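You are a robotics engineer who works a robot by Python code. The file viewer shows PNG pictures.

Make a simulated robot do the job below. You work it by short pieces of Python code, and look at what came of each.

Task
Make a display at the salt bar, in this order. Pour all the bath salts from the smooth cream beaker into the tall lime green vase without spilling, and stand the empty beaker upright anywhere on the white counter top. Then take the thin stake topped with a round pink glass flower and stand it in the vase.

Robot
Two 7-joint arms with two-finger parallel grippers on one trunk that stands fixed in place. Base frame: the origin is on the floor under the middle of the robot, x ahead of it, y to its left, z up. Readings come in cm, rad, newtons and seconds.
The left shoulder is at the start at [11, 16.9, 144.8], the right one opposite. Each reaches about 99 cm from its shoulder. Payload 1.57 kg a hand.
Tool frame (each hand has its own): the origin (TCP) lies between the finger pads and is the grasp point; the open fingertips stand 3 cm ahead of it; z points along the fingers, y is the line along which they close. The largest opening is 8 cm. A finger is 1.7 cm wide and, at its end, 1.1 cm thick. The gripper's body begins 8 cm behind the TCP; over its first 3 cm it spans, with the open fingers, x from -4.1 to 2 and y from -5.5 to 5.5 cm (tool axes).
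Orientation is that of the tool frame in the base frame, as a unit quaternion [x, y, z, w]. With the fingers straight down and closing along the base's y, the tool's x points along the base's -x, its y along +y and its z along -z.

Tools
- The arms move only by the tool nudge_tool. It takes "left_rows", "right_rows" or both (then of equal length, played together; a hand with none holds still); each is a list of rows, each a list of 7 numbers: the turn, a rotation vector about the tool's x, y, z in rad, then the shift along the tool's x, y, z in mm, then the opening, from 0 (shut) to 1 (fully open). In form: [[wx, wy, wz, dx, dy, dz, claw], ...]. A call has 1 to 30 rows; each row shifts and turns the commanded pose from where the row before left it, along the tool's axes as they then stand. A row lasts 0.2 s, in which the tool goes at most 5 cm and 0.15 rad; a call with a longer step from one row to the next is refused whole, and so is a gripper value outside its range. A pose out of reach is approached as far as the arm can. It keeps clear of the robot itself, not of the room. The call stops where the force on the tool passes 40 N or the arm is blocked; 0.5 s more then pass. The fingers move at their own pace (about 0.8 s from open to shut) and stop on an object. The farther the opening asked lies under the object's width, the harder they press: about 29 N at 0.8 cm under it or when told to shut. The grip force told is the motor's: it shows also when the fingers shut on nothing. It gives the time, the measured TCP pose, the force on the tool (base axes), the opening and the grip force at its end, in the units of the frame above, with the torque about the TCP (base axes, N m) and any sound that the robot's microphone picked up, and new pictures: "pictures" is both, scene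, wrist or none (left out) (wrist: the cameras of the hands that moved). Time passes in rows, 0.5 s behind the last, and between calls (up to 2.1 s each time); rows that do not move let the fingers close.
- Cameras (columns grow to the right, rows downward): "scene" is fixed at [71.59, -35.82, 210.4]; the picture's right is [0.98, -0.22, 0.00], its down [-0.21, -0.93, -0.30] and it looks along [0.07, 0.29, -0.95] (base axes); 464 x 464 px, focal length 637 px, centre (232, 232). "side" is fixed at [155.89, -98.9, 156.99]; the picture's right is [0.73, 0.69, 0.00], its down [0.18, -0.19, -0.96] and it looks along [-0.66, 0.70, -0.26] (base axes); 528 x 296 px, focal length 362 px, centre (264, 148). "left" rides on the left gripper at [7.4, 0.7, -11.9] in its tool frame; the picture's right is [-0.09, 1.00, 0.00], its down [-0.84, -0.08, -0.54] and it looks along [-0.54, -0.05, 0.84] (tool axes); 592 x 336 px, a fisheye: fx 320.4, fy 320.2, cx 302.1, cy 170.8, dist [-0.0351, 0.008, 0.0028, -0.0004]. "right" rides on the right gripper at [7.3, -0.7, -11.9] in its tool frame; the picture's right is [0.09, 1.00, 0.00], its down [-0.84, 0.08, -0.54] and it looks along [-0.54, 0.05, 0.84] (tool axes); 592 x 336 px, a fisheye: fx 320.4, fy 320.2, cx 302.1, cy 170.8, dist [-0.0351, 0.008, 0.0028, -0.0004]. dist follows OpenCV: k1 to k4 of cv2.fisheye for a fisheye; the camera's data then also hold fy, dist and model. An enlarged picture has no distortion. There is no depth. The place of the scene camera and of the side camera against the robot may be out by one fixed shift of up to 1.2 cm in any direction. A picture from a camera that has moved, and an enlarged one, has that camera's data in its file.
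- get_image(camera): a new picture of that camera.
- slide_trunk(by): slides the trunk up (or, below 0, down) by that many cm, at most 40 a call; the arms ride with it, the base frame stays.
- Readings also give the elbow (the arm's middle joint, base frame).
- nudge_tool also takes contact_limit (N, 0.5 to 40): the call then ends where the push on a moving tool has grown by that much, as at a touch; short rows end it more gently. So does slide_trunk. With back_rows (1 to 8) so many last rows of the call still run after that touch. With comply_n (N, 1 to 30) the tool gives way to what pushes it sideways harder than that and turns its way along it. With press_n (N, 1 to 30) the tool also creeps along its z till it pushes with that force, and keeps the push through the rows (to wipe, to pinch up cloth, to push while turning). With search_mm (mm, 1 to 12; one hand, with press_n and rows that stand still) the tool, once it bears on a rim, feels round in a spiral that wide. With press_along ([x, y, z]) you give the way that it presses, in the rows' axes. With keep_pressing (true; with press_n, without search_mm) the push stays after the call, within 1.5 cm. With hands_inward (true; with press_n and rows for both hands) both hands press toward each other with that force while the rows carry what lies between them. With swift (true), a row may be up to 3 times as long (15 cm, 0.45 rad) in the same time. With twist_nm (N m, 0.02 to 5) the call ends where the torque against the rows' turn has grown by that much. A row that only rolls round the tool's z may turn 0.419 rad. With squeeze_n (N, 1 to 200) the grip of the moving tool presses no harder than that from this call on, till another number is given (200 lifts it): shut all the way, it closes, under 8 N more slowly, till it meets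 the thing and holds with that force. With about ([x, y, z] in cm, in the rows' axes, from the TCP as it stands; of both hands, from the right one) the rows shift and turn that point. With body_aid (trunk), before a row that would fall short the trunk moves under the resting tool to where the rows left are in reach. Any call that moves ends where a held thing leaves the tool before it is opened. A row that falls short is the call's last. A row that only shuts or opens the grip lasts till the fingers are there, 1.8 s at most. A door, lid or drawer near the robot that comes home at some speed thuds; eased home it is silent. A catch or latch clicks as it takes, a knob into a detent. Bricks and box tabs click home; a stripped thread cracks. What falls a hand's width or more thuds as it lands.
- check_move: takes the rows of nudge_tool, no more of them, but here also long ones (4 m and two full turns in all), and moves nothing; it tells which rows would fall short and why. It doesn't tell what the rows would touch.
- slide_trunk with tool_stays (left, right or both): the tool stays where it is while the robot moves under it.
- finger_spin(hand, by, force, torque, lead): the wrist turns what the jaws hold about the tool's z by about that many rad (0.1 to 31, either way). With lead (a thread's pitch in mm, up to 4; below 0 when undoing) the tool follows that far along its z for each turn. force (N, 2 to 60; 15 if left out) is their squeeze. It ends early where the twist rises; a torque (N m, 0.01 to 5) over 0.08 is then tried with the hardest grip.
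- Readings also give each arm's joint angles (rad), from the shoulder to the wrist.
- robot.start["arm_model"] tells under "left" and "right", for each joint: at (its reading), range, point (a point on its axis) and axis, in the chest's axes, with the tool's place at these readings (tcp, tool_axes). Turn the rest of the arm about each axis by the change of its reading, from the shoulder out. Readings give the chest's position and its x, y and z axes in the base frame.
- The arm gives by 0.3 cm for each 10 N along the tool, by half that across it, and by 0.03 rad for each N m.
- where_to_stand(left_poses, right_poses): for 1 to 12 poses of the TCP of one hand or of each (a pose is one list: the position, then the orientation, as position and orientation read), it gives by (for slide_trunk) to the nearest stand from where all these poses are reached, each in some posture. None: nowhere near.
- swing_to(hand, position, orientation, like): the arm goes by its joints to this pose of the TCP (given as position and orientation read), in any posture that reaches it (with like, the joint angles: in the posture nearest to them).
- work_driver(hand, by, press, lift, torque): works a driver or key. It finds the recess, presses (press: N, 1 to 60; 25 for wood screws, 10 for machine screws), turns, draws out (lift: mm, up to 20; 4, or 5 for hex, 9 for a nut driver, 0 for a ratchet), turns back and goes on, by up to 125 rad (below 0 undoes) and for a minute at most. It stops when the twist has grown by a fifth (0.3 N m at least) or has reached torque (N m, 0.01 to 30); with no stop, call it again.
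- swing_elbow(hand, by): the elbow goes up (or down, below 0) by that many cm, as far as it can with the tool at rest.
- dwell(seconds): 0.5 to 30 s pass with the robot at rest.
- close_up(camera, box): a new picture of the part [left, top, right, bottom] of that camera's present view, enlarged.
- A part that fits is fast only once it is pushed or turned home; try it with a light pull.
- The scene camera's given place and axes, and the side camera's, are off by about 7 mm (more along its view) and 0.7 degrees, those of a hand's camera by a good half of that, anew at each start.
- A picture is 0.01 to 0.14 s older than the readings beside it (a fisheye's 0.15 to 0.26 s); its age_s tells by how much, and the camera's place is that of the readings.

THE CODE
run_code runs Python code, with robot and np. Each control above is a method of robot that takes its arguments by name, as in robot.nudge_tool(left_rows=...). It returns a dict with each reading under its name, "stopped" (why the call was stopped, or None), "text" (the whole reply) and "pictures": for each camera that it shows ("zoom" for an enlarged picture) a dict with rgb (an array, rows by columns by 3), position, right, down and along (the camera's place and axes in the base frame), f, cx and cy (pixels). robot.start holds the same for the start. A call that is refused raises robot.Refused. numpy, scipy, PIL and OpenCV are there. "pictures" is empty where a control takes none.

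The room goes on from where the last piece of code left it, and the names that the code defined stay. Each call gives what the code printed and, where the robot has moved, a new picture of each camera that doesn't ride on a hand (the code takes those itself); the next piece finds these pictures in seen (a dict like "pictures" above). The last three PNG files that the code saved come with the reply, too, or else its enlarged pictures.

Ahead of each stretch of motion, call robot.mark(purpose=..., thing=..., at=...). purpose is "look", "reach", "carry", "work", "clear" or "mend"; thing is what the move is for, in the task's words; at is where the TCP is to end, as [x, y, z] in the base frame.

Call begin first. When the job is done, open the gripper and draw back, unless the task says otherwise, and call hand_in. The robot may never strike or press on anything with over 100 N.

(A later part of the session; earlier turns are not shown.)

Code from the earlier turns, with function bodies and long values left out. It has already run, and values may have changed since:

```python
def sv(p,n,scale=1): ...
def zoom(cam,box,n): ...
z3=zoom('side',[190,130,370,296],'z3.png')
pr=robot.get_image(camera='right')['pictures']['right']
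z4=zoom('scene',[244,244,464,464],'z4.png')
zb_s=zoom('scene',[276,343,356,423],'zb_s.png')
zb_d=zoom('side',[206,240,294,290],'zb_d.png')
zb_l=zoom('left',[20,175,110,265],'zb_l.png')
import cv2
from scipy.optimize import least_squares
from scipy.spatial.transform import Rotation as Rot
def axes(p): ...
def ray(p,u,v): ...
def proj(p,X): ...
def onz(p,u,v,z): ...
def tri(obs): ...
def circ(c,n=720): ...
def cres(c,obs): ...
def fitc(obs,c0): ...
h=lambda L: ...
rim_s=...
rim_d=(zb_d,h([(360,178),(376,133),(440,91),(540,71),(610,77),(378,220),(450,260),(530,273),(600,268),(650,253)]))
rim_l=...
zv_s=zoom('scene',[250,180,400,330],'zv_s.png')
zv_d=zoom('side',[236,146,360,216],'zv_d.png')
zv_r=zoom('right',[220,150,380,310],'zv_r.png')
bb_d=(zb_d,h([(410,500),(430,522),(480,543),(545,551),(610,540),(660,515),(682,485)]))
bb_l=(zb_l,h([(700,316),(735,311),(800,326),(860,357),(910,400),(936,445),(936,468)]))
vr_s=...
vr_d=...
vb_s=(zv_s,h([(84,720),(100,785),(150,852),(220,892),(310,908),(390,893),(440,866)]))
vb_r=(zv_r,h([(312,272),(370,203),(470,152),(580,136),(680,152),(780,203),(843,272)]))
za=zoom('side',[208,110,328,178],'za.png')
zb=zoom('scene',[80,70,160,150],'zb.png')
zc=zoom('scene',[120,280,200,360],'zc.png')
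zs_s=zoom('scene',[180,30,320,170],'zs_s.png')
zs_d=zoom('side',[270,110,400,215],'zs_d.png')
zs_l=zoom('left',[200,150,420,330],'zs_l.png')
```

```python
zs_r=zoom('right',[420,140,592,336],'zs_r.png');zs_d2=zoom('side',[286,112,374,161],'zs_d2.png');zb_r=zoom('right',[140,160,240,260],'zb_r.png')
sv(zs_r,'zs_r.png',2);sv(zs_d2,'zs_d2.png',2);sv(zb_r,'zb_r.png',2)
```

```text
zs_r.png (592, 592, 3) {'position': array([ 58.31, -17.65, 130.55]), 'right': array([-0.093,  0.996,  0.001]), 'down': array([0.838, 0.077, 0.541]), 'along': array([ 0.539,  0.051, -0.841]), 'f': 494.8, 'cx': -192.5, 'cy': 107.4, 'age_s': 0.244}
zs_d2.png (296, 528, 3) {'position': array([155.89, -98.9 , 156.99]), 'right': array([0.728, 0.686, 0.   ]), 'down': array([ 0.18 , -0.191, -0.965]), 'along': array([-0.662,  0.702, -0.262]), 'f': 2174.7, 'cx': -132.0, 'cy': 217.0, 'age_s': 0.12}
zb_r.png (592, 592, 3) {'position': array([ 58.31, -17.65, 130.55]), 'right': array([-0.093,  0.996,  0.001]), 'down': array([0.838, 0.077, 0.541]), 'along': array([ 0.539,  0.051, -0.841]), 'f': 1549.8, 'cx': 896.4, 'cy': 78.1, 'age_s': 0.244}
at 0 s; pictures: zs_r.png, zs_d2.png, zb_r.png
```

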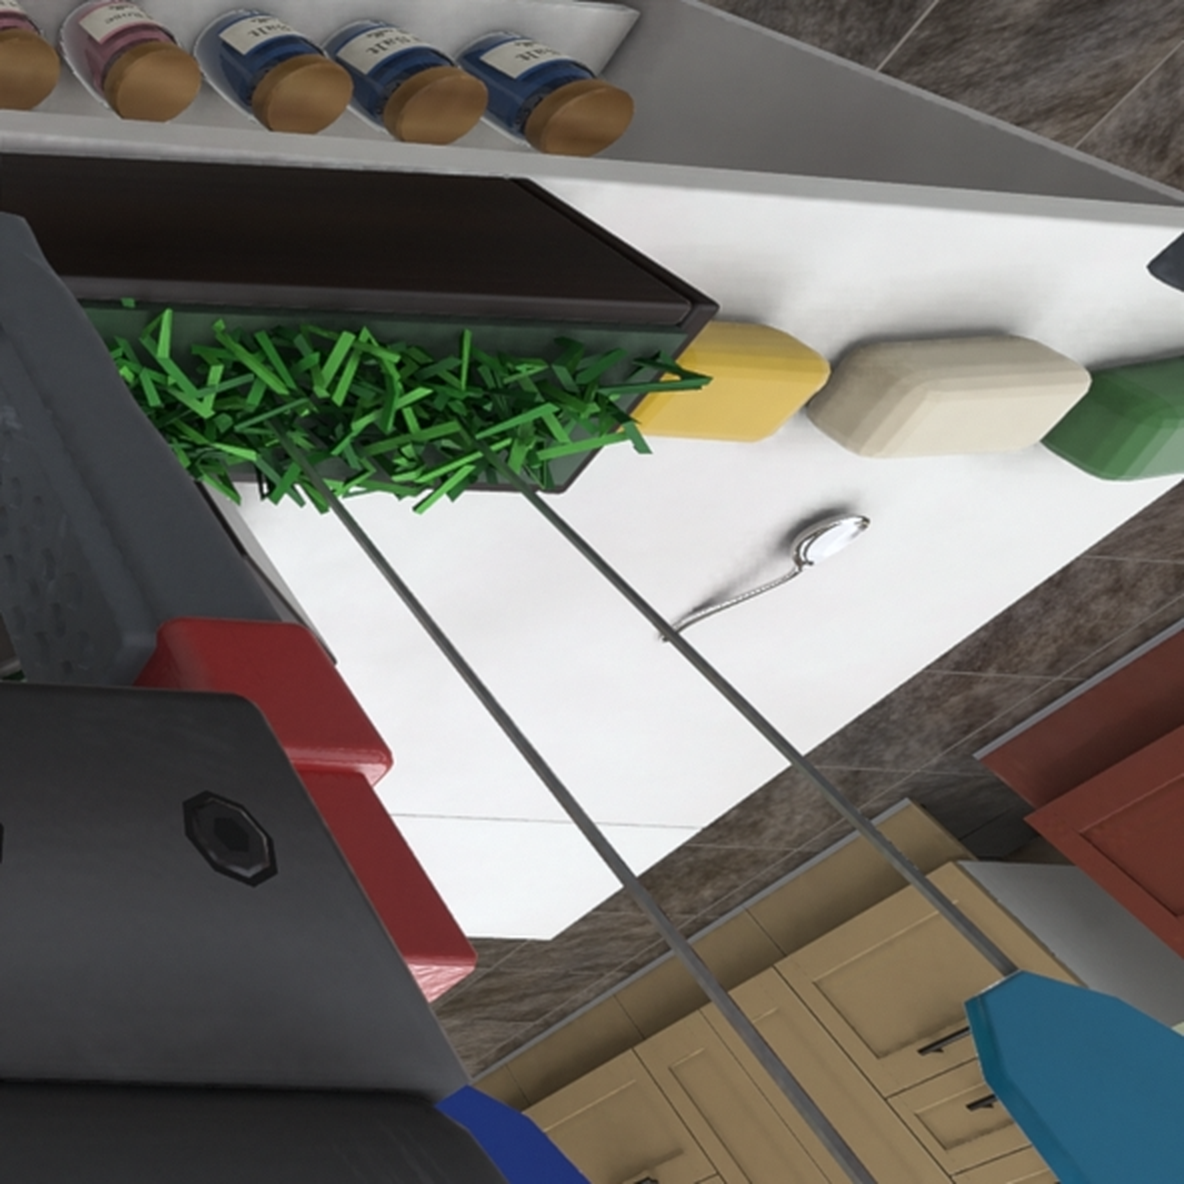

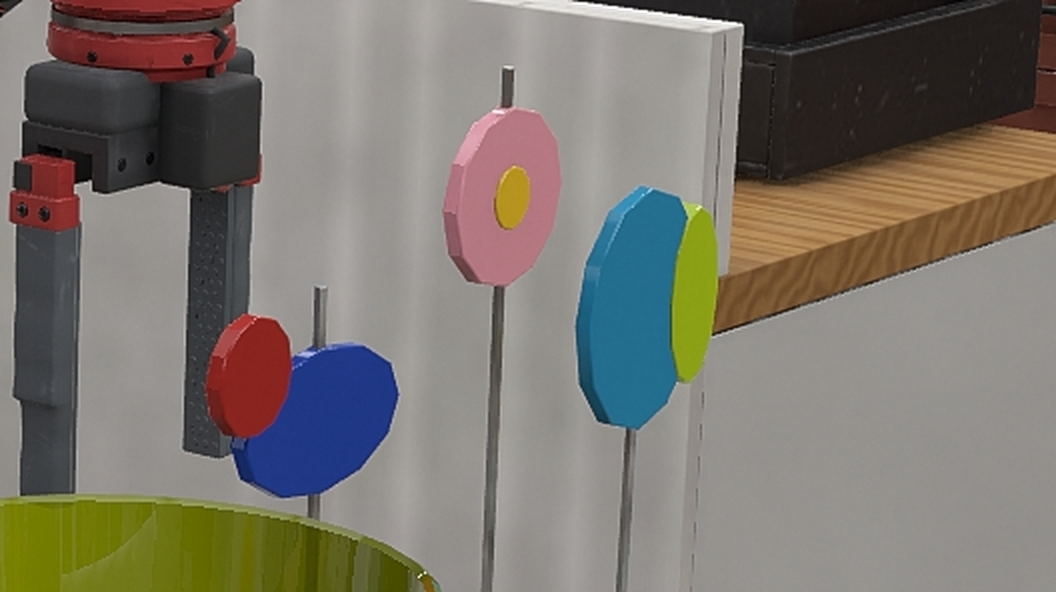

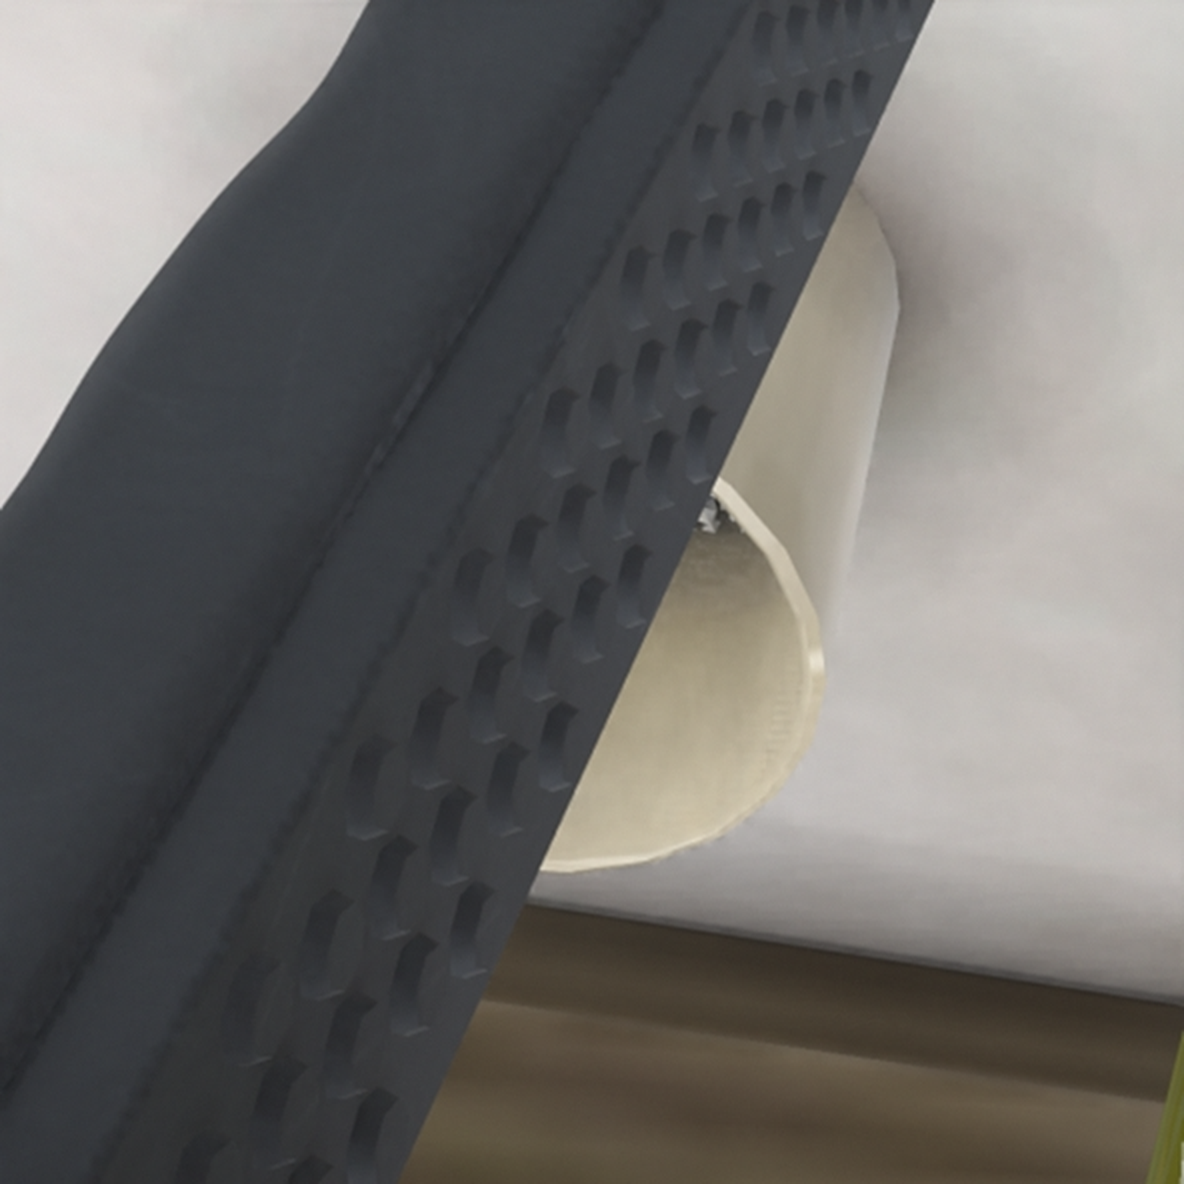

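```python
def corr(p,e):
    q=dict(p); R=Rot.from_rotvec(e[3:]).as_matrix()
    q['position']=np.array(p['position'])+e[:3]
    for k in('right','down','along'): q[k]=R@np.array(p[k])
    return q
cams={'s':0,'d':1,'l':2,'r':3}
rim_r=(zb_r,h([(722,478),(786,552),(820,635),(825,700),(785,783),(720,837),(650,861),(570,872)]))
bb_r=(zb_r,h([(858,188),(880,225),(895,270)]))
known=[('d',za,(177,550),(65.49,-21.43,115.71)),('d',za,(342,497),(65.49,-12.33,115.71)),('d',zs_d2,(212,452),(65.55,21.54,115.54)),
('s',zb,(568,738),(65.55,11.95,115.65)),('s',zc,(540,654),(65.49,-21.95,115.9)),
('l',zs_l,(155,46),(64.75,12.98,115.54)),('l',zs_l,(187,170),(66.35,12.98,115.54)),('l',zs_l,(895,125),(66.35,21.0,115.54)),
('r',pr,(437,236),(64.69,-20.9,115.71)),('r',pr,(439,280),(66.29,-20.9,115.71)),('r',pr,(755,262),(64.69,-12.87,115.71)),('r',pr,(746,308),(66.29,-12.87,115.71))]
pts={'pinktop':[('s',zs_s,(405,164)),('d',zs_d2,(508,68))],'bluetop':[('s',zs_s,(528,690)),('d',zs_d2,(321,288))],
'p1fl':[('s',zs_s,(73,352)),('r',zs_r,(718,306))],'p1bl':[('l',zs_l,(1024,522)),('r',zs_r,(566,491)),('d',zs_d,(656,468))],
'p2n':[('s',zs_s,(698,606)),('l',zs_l,(577,690))],'p2f':[('s',zs_s,(892,300)),('l',zs_l,(870,824))],
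'cyanbot':[('r',zs_r,(1012,974)),('d',zs_d2,(629,428))]}
lines={'pink':[('l',zs_l,(386,500)),('l',zs_l,(336,905)),('r',zs_r,(330,500)),('r',zs_r,(858,1180)),('s',zs_s,(401,400)),('s',zs_s,(390,790)),('s',zs_s,(405,164)),('d',zs_d2,(508,68)),('d',zs_d2,(498,290)),('d',zs_d2,(487,590)),('d',zs_d,(473,480))],
'cyan':[('l',zs_l,(706,480)),('l',zs_l,(765,880)),('r',zs_r,(540,505)),('r',zs_r,(1010,970)),('s',zs_s,(318,220)),('s',zs_s,(321,540)),('d',zs_d2,(629,432)),('d',zs_d2,(622,590)),('d',zs_d,(537,430))]}
P0=[tri([(p,u/2,v/2) for _,p,(u,v) in o])[0] for o in pts.values()]
x0=np.r_[np.zeros(27),np.ravel(P0),[81,12,0,0],[81,22,0,0],[88,-32,90.5,99,3.7,4.55],[89.5,-14,124,6.5,8.35]]
def BA(x,verbose=False):
    E=x[:24].reshape(4,6).copy(); sh=x[24:27]; res=[]
    for i in range(4):
        s=(.5 if i<2 else .25); res+=list(E[i,:3]/s)+list(E[i,3:]/np.radians(s))
    res+=list(sh/.5); E[:2,:3]+=sh
    C=lambda c,p:corr(p,E[cams[c]])
    def pr_(c,p,uv,X,s):
        o,d=ray(C(c,p),uv[0]/2,uv[1]/2); return list(np.cross(d,np.array(X)-o)/s)
    for c,p,uv,X in known: res+=pr_(c,p,uv,X,.15)
    P=x[27:27+3*len(pts)].reshape(-1,3); k=27+3*len(pts)
    for X,o in zip(P,pts.values()):
        for c,p,uv in o: res+=pr_(c,p,uv,X,.15)
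    for o in lines.values():
        L=x[k:k+4];k+=4
        for c,p,uv in o:
            oo,d=ray(C(c,p),uv[0]/2,uv[1]/2); n=np.cross(d,[L[2],L[3],1]);n/=np.linalg.norm(n); res.append(n@(np.array([L[0],L[1],115])-oo)/.08)
    bx,by,zt,bz,r0,r1,vx,vy,vz,v0,v1=x[k:]
    for c,obs in (([bx,by,bz,r1],[('s',rim_s),('d',rim_d),('l',rim_l),('r',rim_r)]),([bx,by,zt,r0],[('d',bb_d),('l',bb_l),('r',bb_r)]),([vx,vy,vz,v1],[('s',vr_s),('d',vr_d)]),([vx,vy,zt,v0],[('s',vb_s),('r',vb_r)])):
        for cc,(p,q) in obs:
            pc=C(cc,p)
            for u,v in q:
                X=onz(pc,u,v,c[2]); res.append((np.hypot(X[0]-c[0],X[1]-c[1])-c[3])/.15)
    return np.array(res)
r=least_squares(BA,x0,loss='soft_l1'); x=r.x
print(r.cost,np.abs(r.fun).max()); E=x[:24].reshape(4,6).copy();E[:2,:3]+=x[24:27];print(E)
for n,X in zip(pts,x[27:48].reshape(-1,3)):print(n,X)
print(x[48:56]);print(x[56:])
print(np.sqrt(np.diag(np.linalg.inv(r.jac.T@r.jac)))[48:])
```

```text
18.75356255766886 2.1634951603637758
[[ 0.04  -1.422 -0.088 -0.001 -0.003  0.004]
 [-0.105 -0.157  0.029 -0.001 -0.001 -0.001]
 [-0.403  0.297 -0.224  0.     0.001  0.003]
 [-0.088  0.261 -0.121  0.003  0.002 -0.   ]]
pinktop [ 83.949  11.368 133.111]
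bluetop [ 84.485   1.339 128.099]
p1fl [78.278 28.408 99.567]
p1bl [88.668 28.548 99.909]
p2n [ 94.13   15.665 100.612]
p2f [102.394  24.7    99.898]
cyanbot [ 83.807  19.58  120.156]
[84.05  11.388 -0.005 -0.006 83.849 19.648 -0.005  0.002]
[ 87.843 -32.377  90.313  98.506   3.821   4.593  90.049 -14.998 124.01    6.678   8.313]
[0.104 0.104 0.004 0.005 0.117 0.125 0.006 0.008 0.133 0.121 0.188 0.128 0.123 0.028 0.118 0.103 0.109 0.086 0.042]
at 0 s; pictures: none, as the robot has not moved
```

```python
from scipy.spatial.transform import Slerp
from scipy.interpolate import CubicSpline, PchipInterpolator
B0=np.array([87.84,-32.38,90.3]); BH=8.2; R0=3.82; R1=4.59
V=np.array([90.05,-15.0,124.0]); VR=8.31
last=robot.start
def pose(hand,r=None):
    r=r or last; return np.array(r[hand+'_position'],float),Rot.from_quat(r[hand+'_orientation'])
def torows(start,poses,claws):
    p,R=start; rows=[]
    if np.isscalar(claws): claws=[claws]*len(poses)
    for (q,S),c in zip(poses,claws):
        rows.append([*map(float,(R.inv()*S).as_rotvec()),*map(float,R.inv().apply(q-p)*10),float(c)]); p,R=q,S
    return rows
def rowmax(rows):
    a=np.array(rows); return len(a),np.linalg.norm(a[:,:3],axis=1).max().round(3),np.linalg.norm(a[:,3:6],axis=1).max().round(1)
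def grasp(alpha,L,phi=-90,B=None):
    B=B0 if B is None else B
    a=np.radians(alpha);ph=np.radians(phi);fl=np.arctan((R1-R0)/BH)
    rad=np.array([np.cos(ph),np.sin(ph),0]);up=np.array([0,0,1.]);t=np.cross(up,rad)
    n=rad*np.cos(fl)-up*np.sin(fl);w=rad*np.sin(fl)+up*np.cos(fl)
    z=np.sin(a)*t-np.cos(a)*w;y=-n;xx=np.cross(y,z)
    t0=-(L*np.sin(a)+.85*np.cos(a)-.85/np.cos(a))/2; ext=-t0+.85/np.cos(a); th=.25+ext**2/2/4.3
    p=B+up*BH+rad*R1-n*th/2+t*t0+z*(L-3)
    return p,Rot.from_matrix(np.c_[xx,y,z])
for al in(20,25,30):
    G=grasp(al,4.2); print(al,G[0],G[1].as_quat())
    pre=(G[0]-G[1].apply([0,0,8]),G[1])
    print(robot.check_move(right_rows=torows(pose('right'),[pre,G],.45))['text'])
    print(robot.where_to_stand(right_poses=[[*G[0],*G[1].as_quat()]])['text'])
Cs=lambda p:corr(p,E[0]);Cd=lambda p:corr(p,E[1])
sc=robot.start['pictures']['scene'];sd=robot.start['pictures']['side']
print('workshop top near',tri([(Cd(zb_d),150,35),(corr(pr,E[3]),64/2,572/2)]))
print('workshop foot',onz(Cs(z4),308,440,91),onz(corr(pr,E[3]),236/2,400/2,91),onz(corr(pr,E[3]),155/2,402/2,91))
print('sign top',tri([(Cs(z4),395,80),(Cd(z3),340,129)]),tri([(Cs(z4),453,422),(Cd(z3),220,173)]))
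print('edge',onz(Cs(z4),2,200,90.3),onz(Cs(z4),58,460,90.3))
for z in(91.5,92.5,93.5,94.5):
    Q=np.array([onz(Cs(zb_s),u/2,v/2,z) for u,v in[(430,255),(550,305),(630,430),(640,520),(590,635),(450,710),(290,285)]]);print(z,np.hypot(*(Q[:,:2]-B0[:2]).T),R0-.25+(z-90.3)*.094)
```

```text
20 [ 87.585 -36.597  97.402] [0.008 0.984 0.046 0.173]
right hand would fall short: row 1, 2 (row 1: the arm can't take that pose from this posture; short by 13.1 cm and 0.157 rad; no clear posture reaches the last pose from here; with body_aid the robot looks for a place from which the rows are in reach)
by: None
25 [ 87.543 -36.568  97.445] [0.01  0.975 0.046 0.216]
right hand would fall short: row 1, 2 (row 1: the arm can't take that pose from this posture; short by 9.0 cm and 0.14 rad; no clear posture reaches the last pose from here; with body_aid the robot looks for a place from which the rows are in reach)
by: None
30 [ 87.513 -36.537  97.497] [0.012 0.965 0.045 0.259]
right hand would fall short: row 1, 2 (row 1: the arm can't take that pose from this posture; short by 4.3 cm and 0.07 rad; no clear posture reaches the last pose from here; with body_aid the robot looks for a place from which the rows are in reach)
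by: None
workshop top near (array([ 95.238, -51.214, 112.549]), [3.47, 3.47])
workshop foot [ 98.642 -46.682  91.   ] [ 92.518 -47.166  91.   ] [ 94.243 -57.766  91.   ]
sign top (array([105.628, -22.801, 117.39 ]), [0.02, 0.02]) (array([102.37 , -45.448, 117.51 ]), [0.16, 0.16])
edge [ 78.041 -21.485  90.3  ] [ 77.807 -43.72   90.3  ]
91.5 [3.619 3.682 3.666 3.686 3.58  3.418 3.553] 3.6828000000000003
92.5 [3.503 3.518 3.498 3.542 3.499 3.44  3.525] 3.7768
93.5 [3.392 3.355 3.33  3.4   3.423 3.467 3.503] 3.8708
94.5 [3.285 3.192 3.163 3.261 3.353 3.499 3.487] 3.9648000000000003
at 0 s; pictures: scene, side
```

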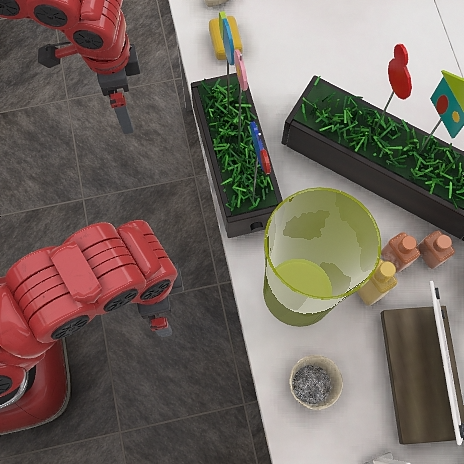

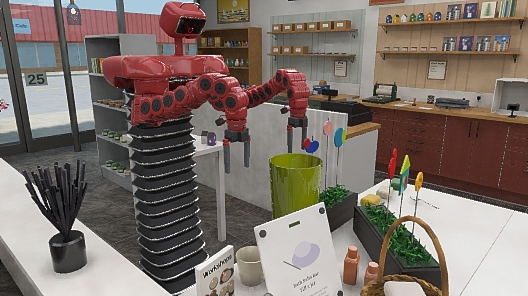

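```python
for ph in(-90,-110,-130):
  for al in(30,35,40,45,50):
    G=grasp(al,3.3,ph); pre=(G[0]-G[1].apply([0,0,5]),G[1])
    print(ph,al,robot.check_move(right_rows=torows(pose('right'),[pre,G],.45))['text'][:260],'|',robot.where_to_stand(right_poses=[[*G[0],*G[1].as_quat()]])['text'])
```

```text
-90 30 right hand would fall short: row 1, 2 (row 1: the arm can't take that pose from this posture; short by 7.0 cm and 0.105 rad; no clear posture reaches the last pose from here; it does with the tool turned by [-0.314, -0.349, -0.227] rad about the base axes; wit | by: None
-90 35 right hand would fall short: row 1, 2 (row 1: the arm can't take that pose from this posture; short by 3.0 cm and 0.052 rad; no clear posture reaches the last pose from here; it does with the tool turned by [0.0, -0.524, -0.052] rad about the base axes; with b | by: None
-90 40 right hand would fall short: row 2 (row 2: the arm can't take that pose from this posture; short by 4.8 cm and 0.0 rad; no clear posture reaches the last pose from here; it does with the tool turned by [0.0, -0.524, -0.052] rad about the base axes; with body_a | by: None
-90 45 right hand would fall short: row 2 (row 2: the arm can't take that pose from this posture; short by 3.0 cm and 0.0 rad; the last pose is in reach with the trunk moved by -15.0 cm; with body_aid the robot looks for a place from which the rows are in reach) | by: None
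-90 50 right hand would fall short: row 2 (row 2: the arm can't take that pose from this posture; short by 1.6 cm and 0.0 rad; the last pose is in reach with the trunk moved by -5.0 cm; with body_aid the robot looks for a place from which the rows are in reach) | by: -30.0
-110 30 right hand would fall short: row 1, 2 (row 1: the arm can't take that pose from this posture; short by 1.0 cm and 0.017 rad; no clear posture reaches the last pose from here; it does with the tool turned by [-0.087, -0.244, -0.017] rad about the base axes; wit | by: None
-110 35 right hand would fall short: row 2 (row 2: the arm can't take that pose from this posture; short by 2.9 cm and 0.0 rad; no clear posture reaches the last pose from here; it does with the tool turned by [0.07, -0.227, 0.087] rad about the base axes; with body_a | by: None
-110 40 right hand would fall short: row 2 (row 2: the arm can't take that pose from this posture; short by 0.9 cm and 0.0 rad; the last pose is in reach with the trunk moved by -5.0 cm; with body_aid the robot looks for a place from which the rows are in reach) | by: -20.0
-110 45 every row is in reach | by: -30.0
-110 50 every row is in reach | by: -20.0
-130 30 right hand would fall short: row 2 (row 2: the arm can't take that pose from this posture; short by 4.8 cm and 0.0 rad; no clear posture reaches the last pose from here; it does with the tool turned by [0.0, -0.244, 0.07] rad about the base axes; with body_aid | by: None
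-130 35 right hand would fall short: row 2 (row 2: the arm can't take that pose from this posture; short by 2.3 cm and 0.0 rad; the last pose is in reach with the trunk moved by -15.0 cm; with body_aid the robot looks for a place from which the rows are in reach) | by: None
-130 40 right hand would fall short: row 2 (row 2: the arm can't take that pose from this posture; short by 0.8 cm and 0.0 rad; the last pose is in reach with the trunk moved by -5.0 cm; with body_aid the robot looks for a place from which the rows are in reach) | by: -20.0
-130 45 every row is in reach | by: -30.0
-130 50 every row is in reach | by: -20.0
at 0 s; pictures: scene, side
```

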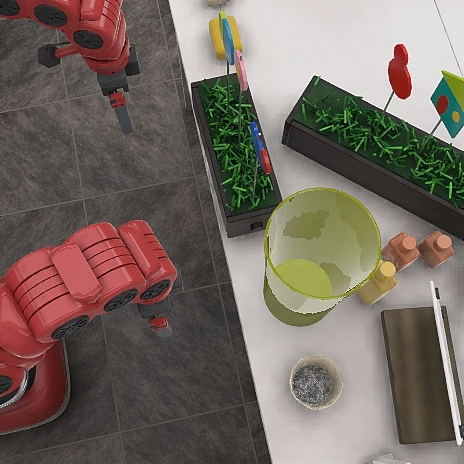

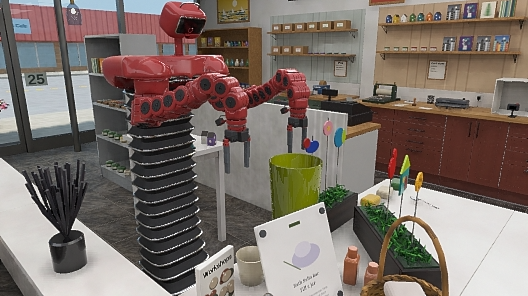

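```python
AM=robot.start['arm_model']
def fk(hand,q,r=None):
    r=r or last; m=AM[hand]; T=np.eye(4); P=[]
    for i in range(7):
        p=np.array(m['point'][i]); P.append(T[:3,:3]@p+T[:3,3])
        R=Rot.from_rotvec(np.array(m['axis'][i])*(q[i]-m['at'][i])).as_matrix()
        S=np.eye(4);S[:3,:3]=R;S[:3,3]=p-R@p; T=T@S
    C=np.array(r['chest axes']).T;c=np.array(r['chest position'])
    return c+C@(T[:3,:3]@m['tcp']+T[:3,3]),Rot.from_matrix(C@T[:3,:3]@np.array(m['tool_axes']).T),np.array([c+C@p for p in P])
def boxpts(x,y,z,s=.6):
    g=[np.linspace(a,b,max(2,int((b-a)/s)+1)) for a,b in(x,y,z)]
    return np.stack(np.meshgrid(*g),-1).reshape(-1,3)
def cylpts(r,z0,z1):
    t=np.linspace(0,2*np.pi,30);return np.array([[r*np.cos(a),r*np.sin(a),z] for a in t for z in np.linspace(z0,z1,12)])
def handpts(op):
    o=op/2
    return np.r_[boxpts((-.85,.85),(o,o+1.1),(0,3)),boxpts((-.85,.85),(-o-1.1,-o),(0,3)),boxpts((-1,1),(o,o+1.5),(-8,0)),boxpts((-1,1),(-o-1.5,-o),(-8,0)),
      boxpts((-4.1,2.3),(-4.5,4.5),(-12,-8),1),cylpts(4,-17,-12),cylpts(5.5,-27,-17),boxpts((5.5,10),(-2.8,2.8),(-15.5,-10.5),1)]
def vase_d(P):
    r=np.hypot(P[:,0]-V[0],P[:,1]-V[1]);a=np.array([6.6,90.3]);b=np.array([8.2,124.]);Q=np.c_[r,P[:,2]]
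    t=np.clip((Q-a)@(b-a)/((b-a)@(b-a)),0,1);return (np.linalg.norm(Q-a-t[:,None]*(b-a),axis=1)-.15).min()
bk=np.array([[(R0+(R1-R0)*s)*np.cos(a),(R0+(R1-R0)*s)*np.sin(a),BH*s] for a in np.linspace(0,6.28,36) for s in np.linspace(0,1,9)])
PH=-115;AL=44
G=grasp(AL,3.3,PH)
def hand_from_beaker(b,Rb): return b+Rb.apply(G[0]-B0),Rb*G[1]
def beaker_pose(lip,theta,psi):
    psi0=PH+180; u=np.array([np.cos(np.radians(psi)),np.sin(np.radians(psi)),0])
    Rb=Rot.from_rotvec(np.cross([0,0,1],u)*np.radians(theta))*Rot.from_euler('z',psi-psi0,degrees=True)
    l0=np.array([R1*np.cos(np.radians(psi0)),R1*np.sin(np.radians(psi0)),BH])
    return np.array(lip)-Rb.apply(l0),Rb
pre=(G[0]-G[1].apply([0,0,3])+[0,0,3],G[1])
keys=[(B0+[-1,0,10],Rot.identity()),(B0+[-2,0,25],Rot.identity()),(B0+[-2,1,37],Rot.identity())]
for th,ps,du,hh in[(15,70,-3,10.5),(45,80,-2,8.5),(70,92,-1.5,5.5),(90,102,-1,3.2),(110,112,-1,2.5),(125,120,-1,2.5),(140,125,-1,3.5)]:
    u=np.array([np.cos(np.radians(ps)),np.sin(np.radians(ps)),0]); keys.append(beaker_pose(V+u*du+[0,0,hh],th,ps))
HP=[hand_from_beaker(*k) for k in keys]
for k,(p,R) in zip(keys,HP): print(p,R.apply([0,0,1]),'hand',round(vase_d(p+R.apply(handpts(.7))),1),'cup',round(vase_d(k[0]+k[1].apply(bk)),1),'wrist',p-R.apply([0,0,21.5]))
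print(robot.check_move(right_rows=torows(pose('right'),[pre,G]+HP,.45))['text'])
print(robot.where_to_stand(right_poses=[[*p,*R.as_quat()] for p,R in HP[2:]])['text'])
```

```text
[ 84.472 -35.914 108.32 ] [ 0.658 -0.233 -0.716] hand 9.5 cup 5.5 wrist [ 70.325 -30.913 123.718]
[ 83.472 -35.914 123.32 ] [ 0.658 -0.233 -0.716] hand 10.5 cup 5.0 wrist [ 69.325 -30.913 138.718]
[ 83.472 -34.914 135.32 ] [ 0.658 -0.233 -0.716] hand 14.1 cup 5.8 wrist [ 69.325 -29.913 150.718]
[ 85.489 -25.622 136.602] [ 0.612 -0.351 -0.709] hand 9.8 cup 3.0 wrist [ 72.34  -18.081 151.849]
[ 87.958 -23.106 138.591] [ 0.604 -0.573 -0.554] hand 11.4 cup 3.1 wrist [ 74.963 -10.796 150.501]
[ 89.561 -19.697 137.702] [ 0.717 -0.625 -0.308] hand 11.2 cup 3.5 wrist [ 74.147  -6.252 144.327]
[ 89.657 -16.29  135.994] [ 0.828 -0.556 -0.067] hand 7.8 cup 3.7 wrist [ 71.847  -4.334 137.44 ]
[ 88.756 -13.54  134.825] [ 0.905 -0.385  0.182] hand 4.4 cup 5.2 wrist [ 69.303  -5.261 130.917]
[ 87.537 -11.952 133.807] [ 0.914 -0.194  0.356] hand 2.1 cup 5.9 wrist [ 67.881  -7.778 126.159]
[ 86.292 -10.77  133.291] [ 0.863 -0.021  0.505] hand 0.8 cup 6.3 wrist [ 67.745 -10.322 122.425]
right hand would fall short: row 6, 7, 8 (row 6: joint 2 at its end (1 is at the shoulder); short by 5.4 cm and 0.157 rad; another posture of the arm reaches the last pose; with body_aid the robot looks for a place from which the rows are in reach)
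by: None
at 0 s; pictures: scene, side
```

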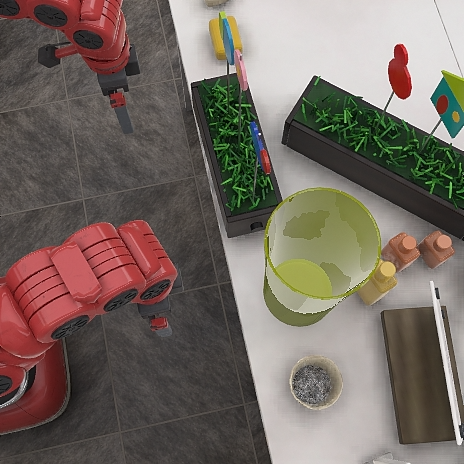

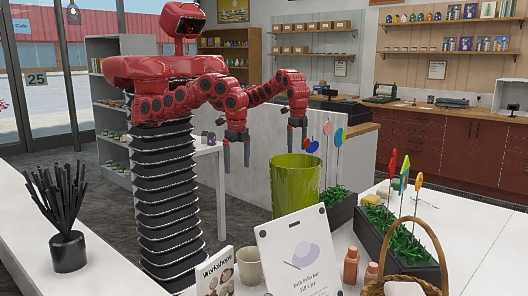

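```python
def bpose(lip,theta,psi,gam):
    u=np.array([np.cos(np.radians(psi)),np.sin(np.radians(psi)),0])
    T=Rot.from_rotvec(np.cross([0,0,1],u)*np.radians(theta))
    return np.array(lip)-T.apply(u*R1+[0,0,BH]),T*Rot.from_euler('z',gam,degrees=True)
U=lambda ps:np.array([np.cos(np.radians(ps)),np.sin(np.radians(ps)),0])
def ik(hand,p,R,q0,r=None):
    rg=np.array(AM[hand]['range']); sc_=np.linalg.norm(AM[hand]['axis'],axis=1); mid=rg.mean(1);hw=(rg[:,1]-rg[:,0])/2
    def f(q):
        a,b,_=fk(hand,q,r); return np.r_[a-p,(b.inv()*R).as_rotvec()*30,(q-q0)*sc_*.05,((q-mid)/hw)**5*.05]
    s=least_squares(f,np.clip(q0,rg[:,0]+1e-3,rg[:,1]-1e-3),bounds=(rg[:,0],rg[:,1])); return s.x,np.linalg.norm(s.fun[:6])
def test(K,verbose=True,dz=0,dx=0):
    keys=[(B0+[-1,0,10],Rot.identity()),(B0+[-2,0,25],Rot.identity())]
    for th,ps,ga,off in K: keys.append(bpose(V+off+np.array([dx,0,dz]),th,ps,ga))
    HP=[hand_from_beaker(*k) for k in keys]; q=np.array(last['right_joint angles'])
    if verbose:
      q,e=ik('right',*G,q);print('grasp',q,e)
      for k,(p,R) in zip(keys,HP):
        q,e=ik('right',p,R,q)
        print(p,R.apply([0,0,1]),'hand',round(vase_d(p+R.apply(handpts(.7))),1),'cup',round(vase_d(k[0]+k[1].apply(bk)),1),'wrist',(p-R.apply([0,0,21.5])).round(0),q,round(e,2))
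    print(robot.check_move(right_rows=torows(pose('right'),[pre,G]+HP,.45))['text'])
K=[(12,125,0,[-7,-11,10]),(28,125,3,[-4,-4,10.5]),(45,125,10,[-1.5,-2,8.5]),(70,125,28,[-.5,-1.5,5.5]),(90,125,45,[0,-1.5,3.5]),(110,125,60,[0,-1.5,2.5]),(125,125,68,[0,-1.5,2.5]),(140,125,72,[.5,-1.5,3.5])]
test(K);test(K,False,2,1);test(K,False,4,2)
```

```text
grasp [ 0.363  0.39  -0.077  0.149 -0.145 -0.325  0.257] 2.3970899568198107
[ 84.472 -35.914 108.32 ] [ 0.658 -0.233 -0.716] hand 9.5 cup 5.5 wrist [ 70. -31. 124.] [ 0.341  0.489 -0.059  0.075 -0.106 -0.334  0.266] 0.0
[ 83.472 -35.914 123.32 ] [ 0.658 -0.233 -0.716] hand 10.5 cup 5.0 wrist [ 69. -31. 139.] [ 0.226  0.595  0.036  0.056 -0.044 -0.412  0.169] 0.0
[ 83.259 -33.215 135.097] [ 0.736 -0.344 -0.582] hand 13.1 cup 4.9 wrist [ 67. -26. 148.] [-0.045  0.608  0.152  0.155 -0.196 -0.494  0.051] 0.0
[ 86.126 -25.875 137.313] [ 0.825 -0.421 -0.376] hand 10.9 cup 3.5 wrist [ 68. -17. 145.] [-0.182  0.561  0.12   0.212 -0.401 -0.46   0.031] 0.0
[ 88.396 -23.127 137.175] [ 0.897 -0.412 -0.161] hand 7.2 cup 3.2 wrist [ 69. -14. 141.] [-0.202  0.513  0.1    0.242 -0.468 -0.387 -0.123] 0.0
[ 88.901 -20.422 136.776] [ 0.959 -0.28   0.047] hand 7.3 cup 3.4 wrist [ 68. -14. 136.] [-0.217  0.45   0.143  0.311 -0.264 -0.338 -0.672] 0.0
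[ 88.746 -17.634 135.982] [ 0.975 -0.192  0.115] hand 6.1 cup 4.0 wrist [ 68. -14. 134.] [-0.231  0.424  0.159  0.334 -0.16  -0.318 -1.147] 0.0
[ 87.888 -14.55  134.825] [ 0.968 -0.172  0.182] hand 4.4 cup 5.1 wrist [ 67. -11. 131.] [-0.309  0.401  0.177  0.34  -0.228 -0.288 -1.504] 0.0
[ 87.175 -12.501 133.848] [ 0.946 -0.168  0.277] hand 2.6 cup 5.3 wrist [ 67.  -9. 128.] [-0.351  0.383  0.157  0.327 -0.421 -0.231 -1.64 ] 0.0
[ 86.926 -10.914 133.319] [ 0.902 -0.127  0.414] hand 1.0 cup 6.1 wrist [ 68.  -8. 124.] [-0.134  0.369 -0.082  0.301 -0.937 -0.144 -1.629] 0.31
every row is in reach
every row is in reach
every row is in reach
at 0 s; pictures: scene, side
```

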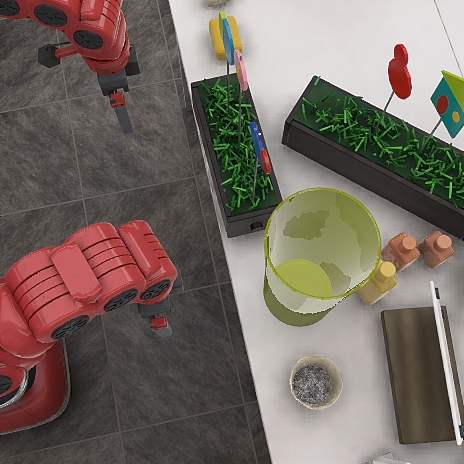

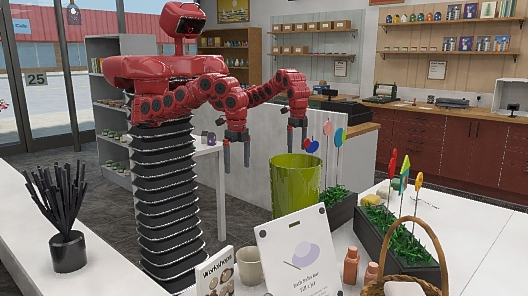

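```python
for ph,al in((-115,44),(-120,44),(-120,42),(-118,46)):
  g=grasp(al,3.3,ph); pr0=(g[0]-g[1].apply([0,0,3])+[0,0,3],g[1])
  print(ph,al,robot.check_move(right_rows=torows(pose('right'),[pr0]+[(g[0]+g[1].apply([0,0,d]),g[1]) for d in(0,.5,1,1.5,2,2.5,3)],.45))['text'][:190])
```

```text
-115 44 right hand would fall short: row 4, 5, 6, 7, 8 (row 4: the arm can't take that pose from this posture; short by 0.5 cm and 0.0 rad; the last pose is in reach with the trunk moved by -10.0 cm
-120 44 right hand would fall short: row 4, 5, 6, 7, 8 (row 4: the arm can't take that pose from this posture; short by 0.4 cm and 0.0 rad; the last pose is in reach with the trunk moved by -10.0 cm
-120 42 right hand would fall short: row 3, 4, 5, 6, 7, 8 (row 3: the arm can't take that pose from this posture; short by 0.4 cm and 0.0 rad; the last pose is in reach with the trunk moved by -15.0
-118 46 right hand would fall short: row 5, 6, 7, 8 (row 5: the arm can't take that pose from this posture; short by 0.5 cm and 0.0 rad; the last pose is in reach with the trunk moved by -10.0 cm; w
at 0 s; pictures: scene, side
```

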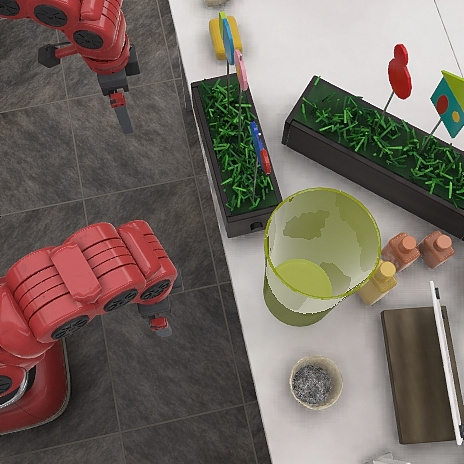

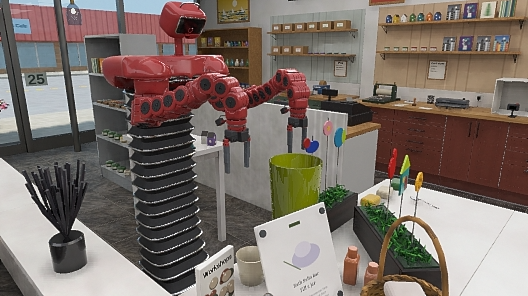

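```python
AL=43;PH=-115;G=grasp(AL,3.3,PH)
def smooth(keys,n,ease=True,wrot=25):
    P=np.array([k[0] for k in keys]);Rs=Rot.concatenate([k[1] for k in keys])
    d=np.hypot(np.linalg.norm(np.diff(P,axis=0),axis=1),wrot*(Rs[:-1].inv()*Rs[1:]).magnitude());s=np.r_[0,np.cumsum(d+1e-6)];s/=s[-1]
    t=np.linspace(0,1,n+1)
    if ease:
        m=(t[:-1]+t[1:])/2; v=np.minimum(1,np.minimum(m,1-m)/.25+.12); t=np.r_[0,np.cumsum(v)];t/=t[-1]
    t=np.clip(t[1:],0,1); f=PchipInterpolator(s,P); S=Slerp(s,Rs)
    return [(f(a),S(a)) for a in t]
def show(r,hand):
    print('stopped',r['stopped'],'t',r['time'],'chest',r.get('chest position'))
    for k in('position','orientation','contact_force','moment','opening','grip_force','joint angles','elbow'): print(' ',k,r.get(hand+'_'+k))
    for l in r['text'].split('\n'):
        if not l.startswith(('left_','right_','time','chest','trunk')): print('  >',l)
def go(hand,poses,claws,start=None,**kw):
    global last
    rows=torows(start or pose(hand),poses,claws); print('rows',rowmax(rows))
    r=robot.nudge_tool(**{hand+'_rows':rows},**kw); last={**last,**r}; show(r,hand)
    p,R=pose(hand); print('  err',p-poses[-1][0],(poses[-1][1].inv()*R).as_rotvec()); return r
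pre=(G[0]-G[1].apply([0,0,5])+[0,0,1.5],G[1])
robot.mark(purpose='reach',thing='smooth cream beaker',at=[float(a) for a in G[0]])
r=robot.slide_trunk(by=-12); last={**last,**r}; show(r,'right')
s=pose('right'); mid=(np.array([72,-29,105.5]),Slerp([0,1],Rot.concatenate([s[1],G[1]]))(.62))
path=smooth([s,mid,pre],12); cl=np.linspace(.95,.42,12)
print([round(vase_d(p+R.apply(handpts(8*c))),1) for (p,R),c in zip(path,cl)])
t=robot.check_move(right_rows=torows(s,path+[G],list(cl)+[.42]))['text'];print(t)
if 'every row' in t:
    r=go('right',path,cl,pictures='wrist'); w1=robot.get_image(camera='right')['pictures']['right']; sv(w1,'w1.png',2)
```

```text
stopped None t 2.0 chest [0.49, -0.04, 124.29]
  position [65.35, -16.8, 106.87]
  orientation [0.0, 1.0, 0.001, 0.0]
  contact_force [0.9, 0.7, -1.1]
  moment [-0.01, -0.02, 0.0]
  opening 8.03
  grip_force 0.1
  joint angles [0.834, 0.641, -0.517, 0.089, 0.346, -0.693, 0.346]
  elbow [46.77, -23.43, 128.58]
[np.float64(11.2), np.float64(11.9), np.float64(12.2), np.float64(12.0), np.float64(11.8), np.float64(11.4), np.float64(11.0), np.float64(10.7), np.float64(10.6), np.float64(10.2), np.float64(9.9), np.float64(9.8)]
every row is in reach
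rows (12, np.float64(0.099), np.float64(29.3))
stopped None t 3.7 chest [0.45, -0.05, 124.31]
  position [69.12, -25.41, 106.09]
  orientation [0.09, 0.984, -0.015, 0.15]
  contact_force [0.6, -0.6, 0.2]
  moment [-0.02, -0.05, 0.0]
  opening 6.1
  grip_force 0.0
  joint angles [1.035, 0.496, -0.637, 0.204, -0.23, -0.689, 0.267]
  elbow [43.68, -26.02, 121.55]
  > right hand out of reach, approached as far as the arm can: row 5 (row 5: joint 3, 6 at its end (1 is at the shoulder); short by 0.6 cm and 0.017 rad)
  > right joints allow a turn about the tool's z of: [2.618, -3.316]
  err [-13.117   9.379   2.634] [-0.045  0.457 -0.269]
at 4 s; pictures: scene, side, w1.png
```

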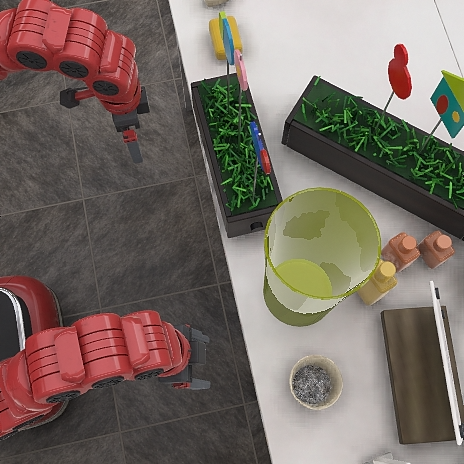

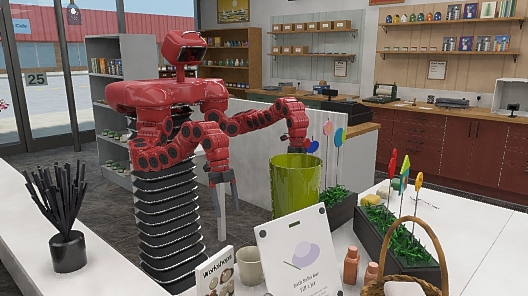

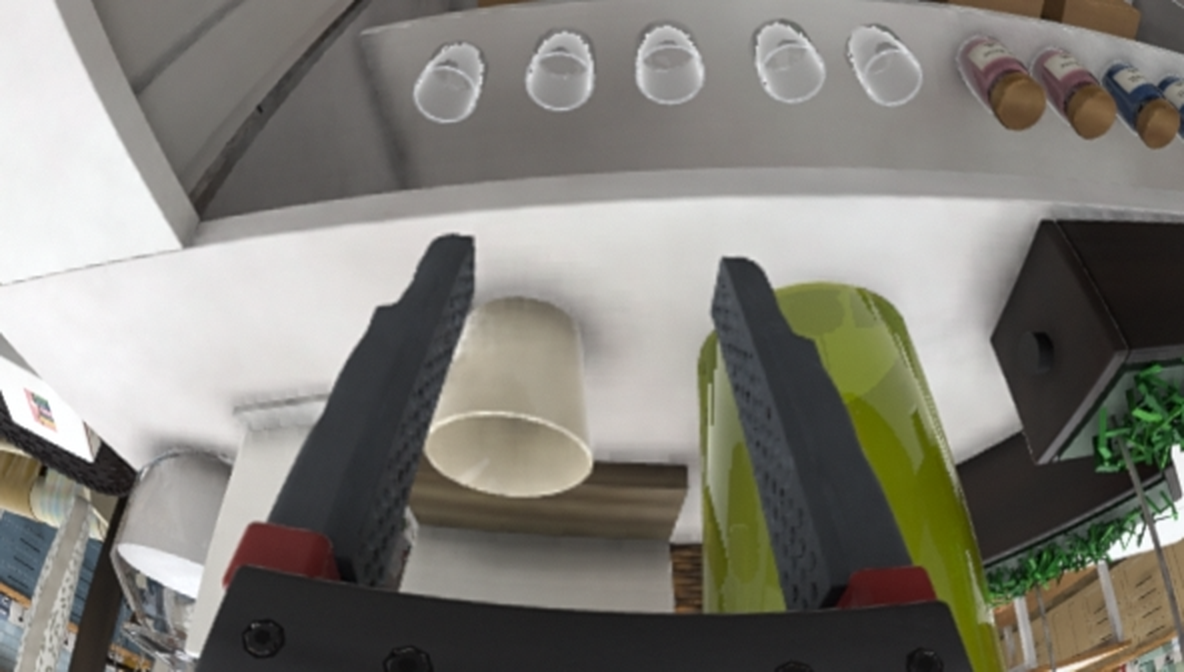

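```python
zw1=zoom('right',[195,135,320,260],'zw1.png');sv(zw1,'zw1.png',2);r_w1=dict(last)
s=pose('right'); mid=(np.array([74.5,-29.5,105.3]),Slerp([0,1],Rot.concatenate([s[1],G[1]]))(.68))
path=smooth([s,mid,pre],10); cl=np.linspace(.72,.42,10)
print(robot.check_move(right_rows=torows(s,path+[G],list(cl)+[.42]))['text'])
q=np.array(last['right_joint angles']);print(fk('right',q)[0],fk('right',q)[2])
def ikmin(hand,p,R,q0,r=None):
    rg=np.array(AM[hand]['range'])
    def f(q):
        a,b,_=fk(hand,q,r); return np.r_[a-p,(b.inv()*R).as_rotvec()*30,(q-q0)*.3]
    s=least_squares(f,np.clip(q0,rg[:,0]+1e-3,rg[:,1]-1e-3),bounds=(rg[:,0],rg[:,1])); return s.x,np.linalg.norm(s.fun[:6])
for p,R in path+[G]:
    q,e=ikmin('right',p,R,q);print(q,round(e,2),fk('right',q)[2][3])
```

```text
zw1.png (592, 592, 3) {'position': array([ 58.82, -24.3 , 115.28]), 'right': array([ 0.093,  0.995, -0.029]), 'down': array([ 0.641, -0.037,  0.766]), 'along': array([ 0.762, -0.09 , -0.642]), 'f': 1418.7, 'cx': 510.0, 'cy': 166.2, 'age_s': 0.247}
every row is in reach
[ 70.377 -26.686 104.503] [[ 10.986 -16.992 132.865]
 [ 15.565 -24.698 118.104]
 [ 23.487 -32.458 117.226]
 [ 45.689 -27.263 119.653]
 [ 49.696 -26.625 123.739]
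 [ 63.983 -25.46  124.994]
 [ 65.77  -25.798 119.276]]
[ 1.111  0.627 -0.628  0.108  0.18  -0.596  0.44 ] 0.01 [ 44.002 -28.536 126.365]
[ 1.119  0.646 -0.628  0.086  0.206 -0.556  0.467] 0.02 [ 43.693 -28.34  127.271]
[ 1.115  0.646 -0.628  0.075  0.165 -0.521  0.504] 0.23 [ 43.738 -28.211 127.271]
[ 1.108  0.646 -0.628  0.059  0.119 -0.481  0.548] 0.21 [ 43.818 -27.974 127.271]
[ 1.093  0.646 -0.625  0.04   0.066 -0.437  0.603] 0.0 [ 44.001 -27.591 127.317]
[ 1.033  0.629 -0.589  0.03  -0.008 -0.413  0.611] 0.0 [ 45.058 -27.561 126.986]
[ 0.965  0.603 -0.543  0.032 -0.094 -0.399  0.604] 0.0 [ 46.376 -27.767 126.061]
[ 0.89   0.572 -0.488  0.046 -0.18  -0.395  0.58 ] 0.0 [ 47.826 -28.041 124.491]
[ 0.827  0.547 -0.44   0.066 -0.231 -0.398  0.544] 0.0 [ 48.951 -28.178 122.886]
[ 0.794  0.535 -0.414  0.079 -0.248 -0.402  0.52 ] 0.0 [ 49.48  -28.189 122.006]
[ 0.373  0.467 -0.086  0.148 -0.118 -0.414  0.252] 0.38 [ 52.691 -26.081 115.469]
at 4 s; pictures: scene, side, zw1.png
```

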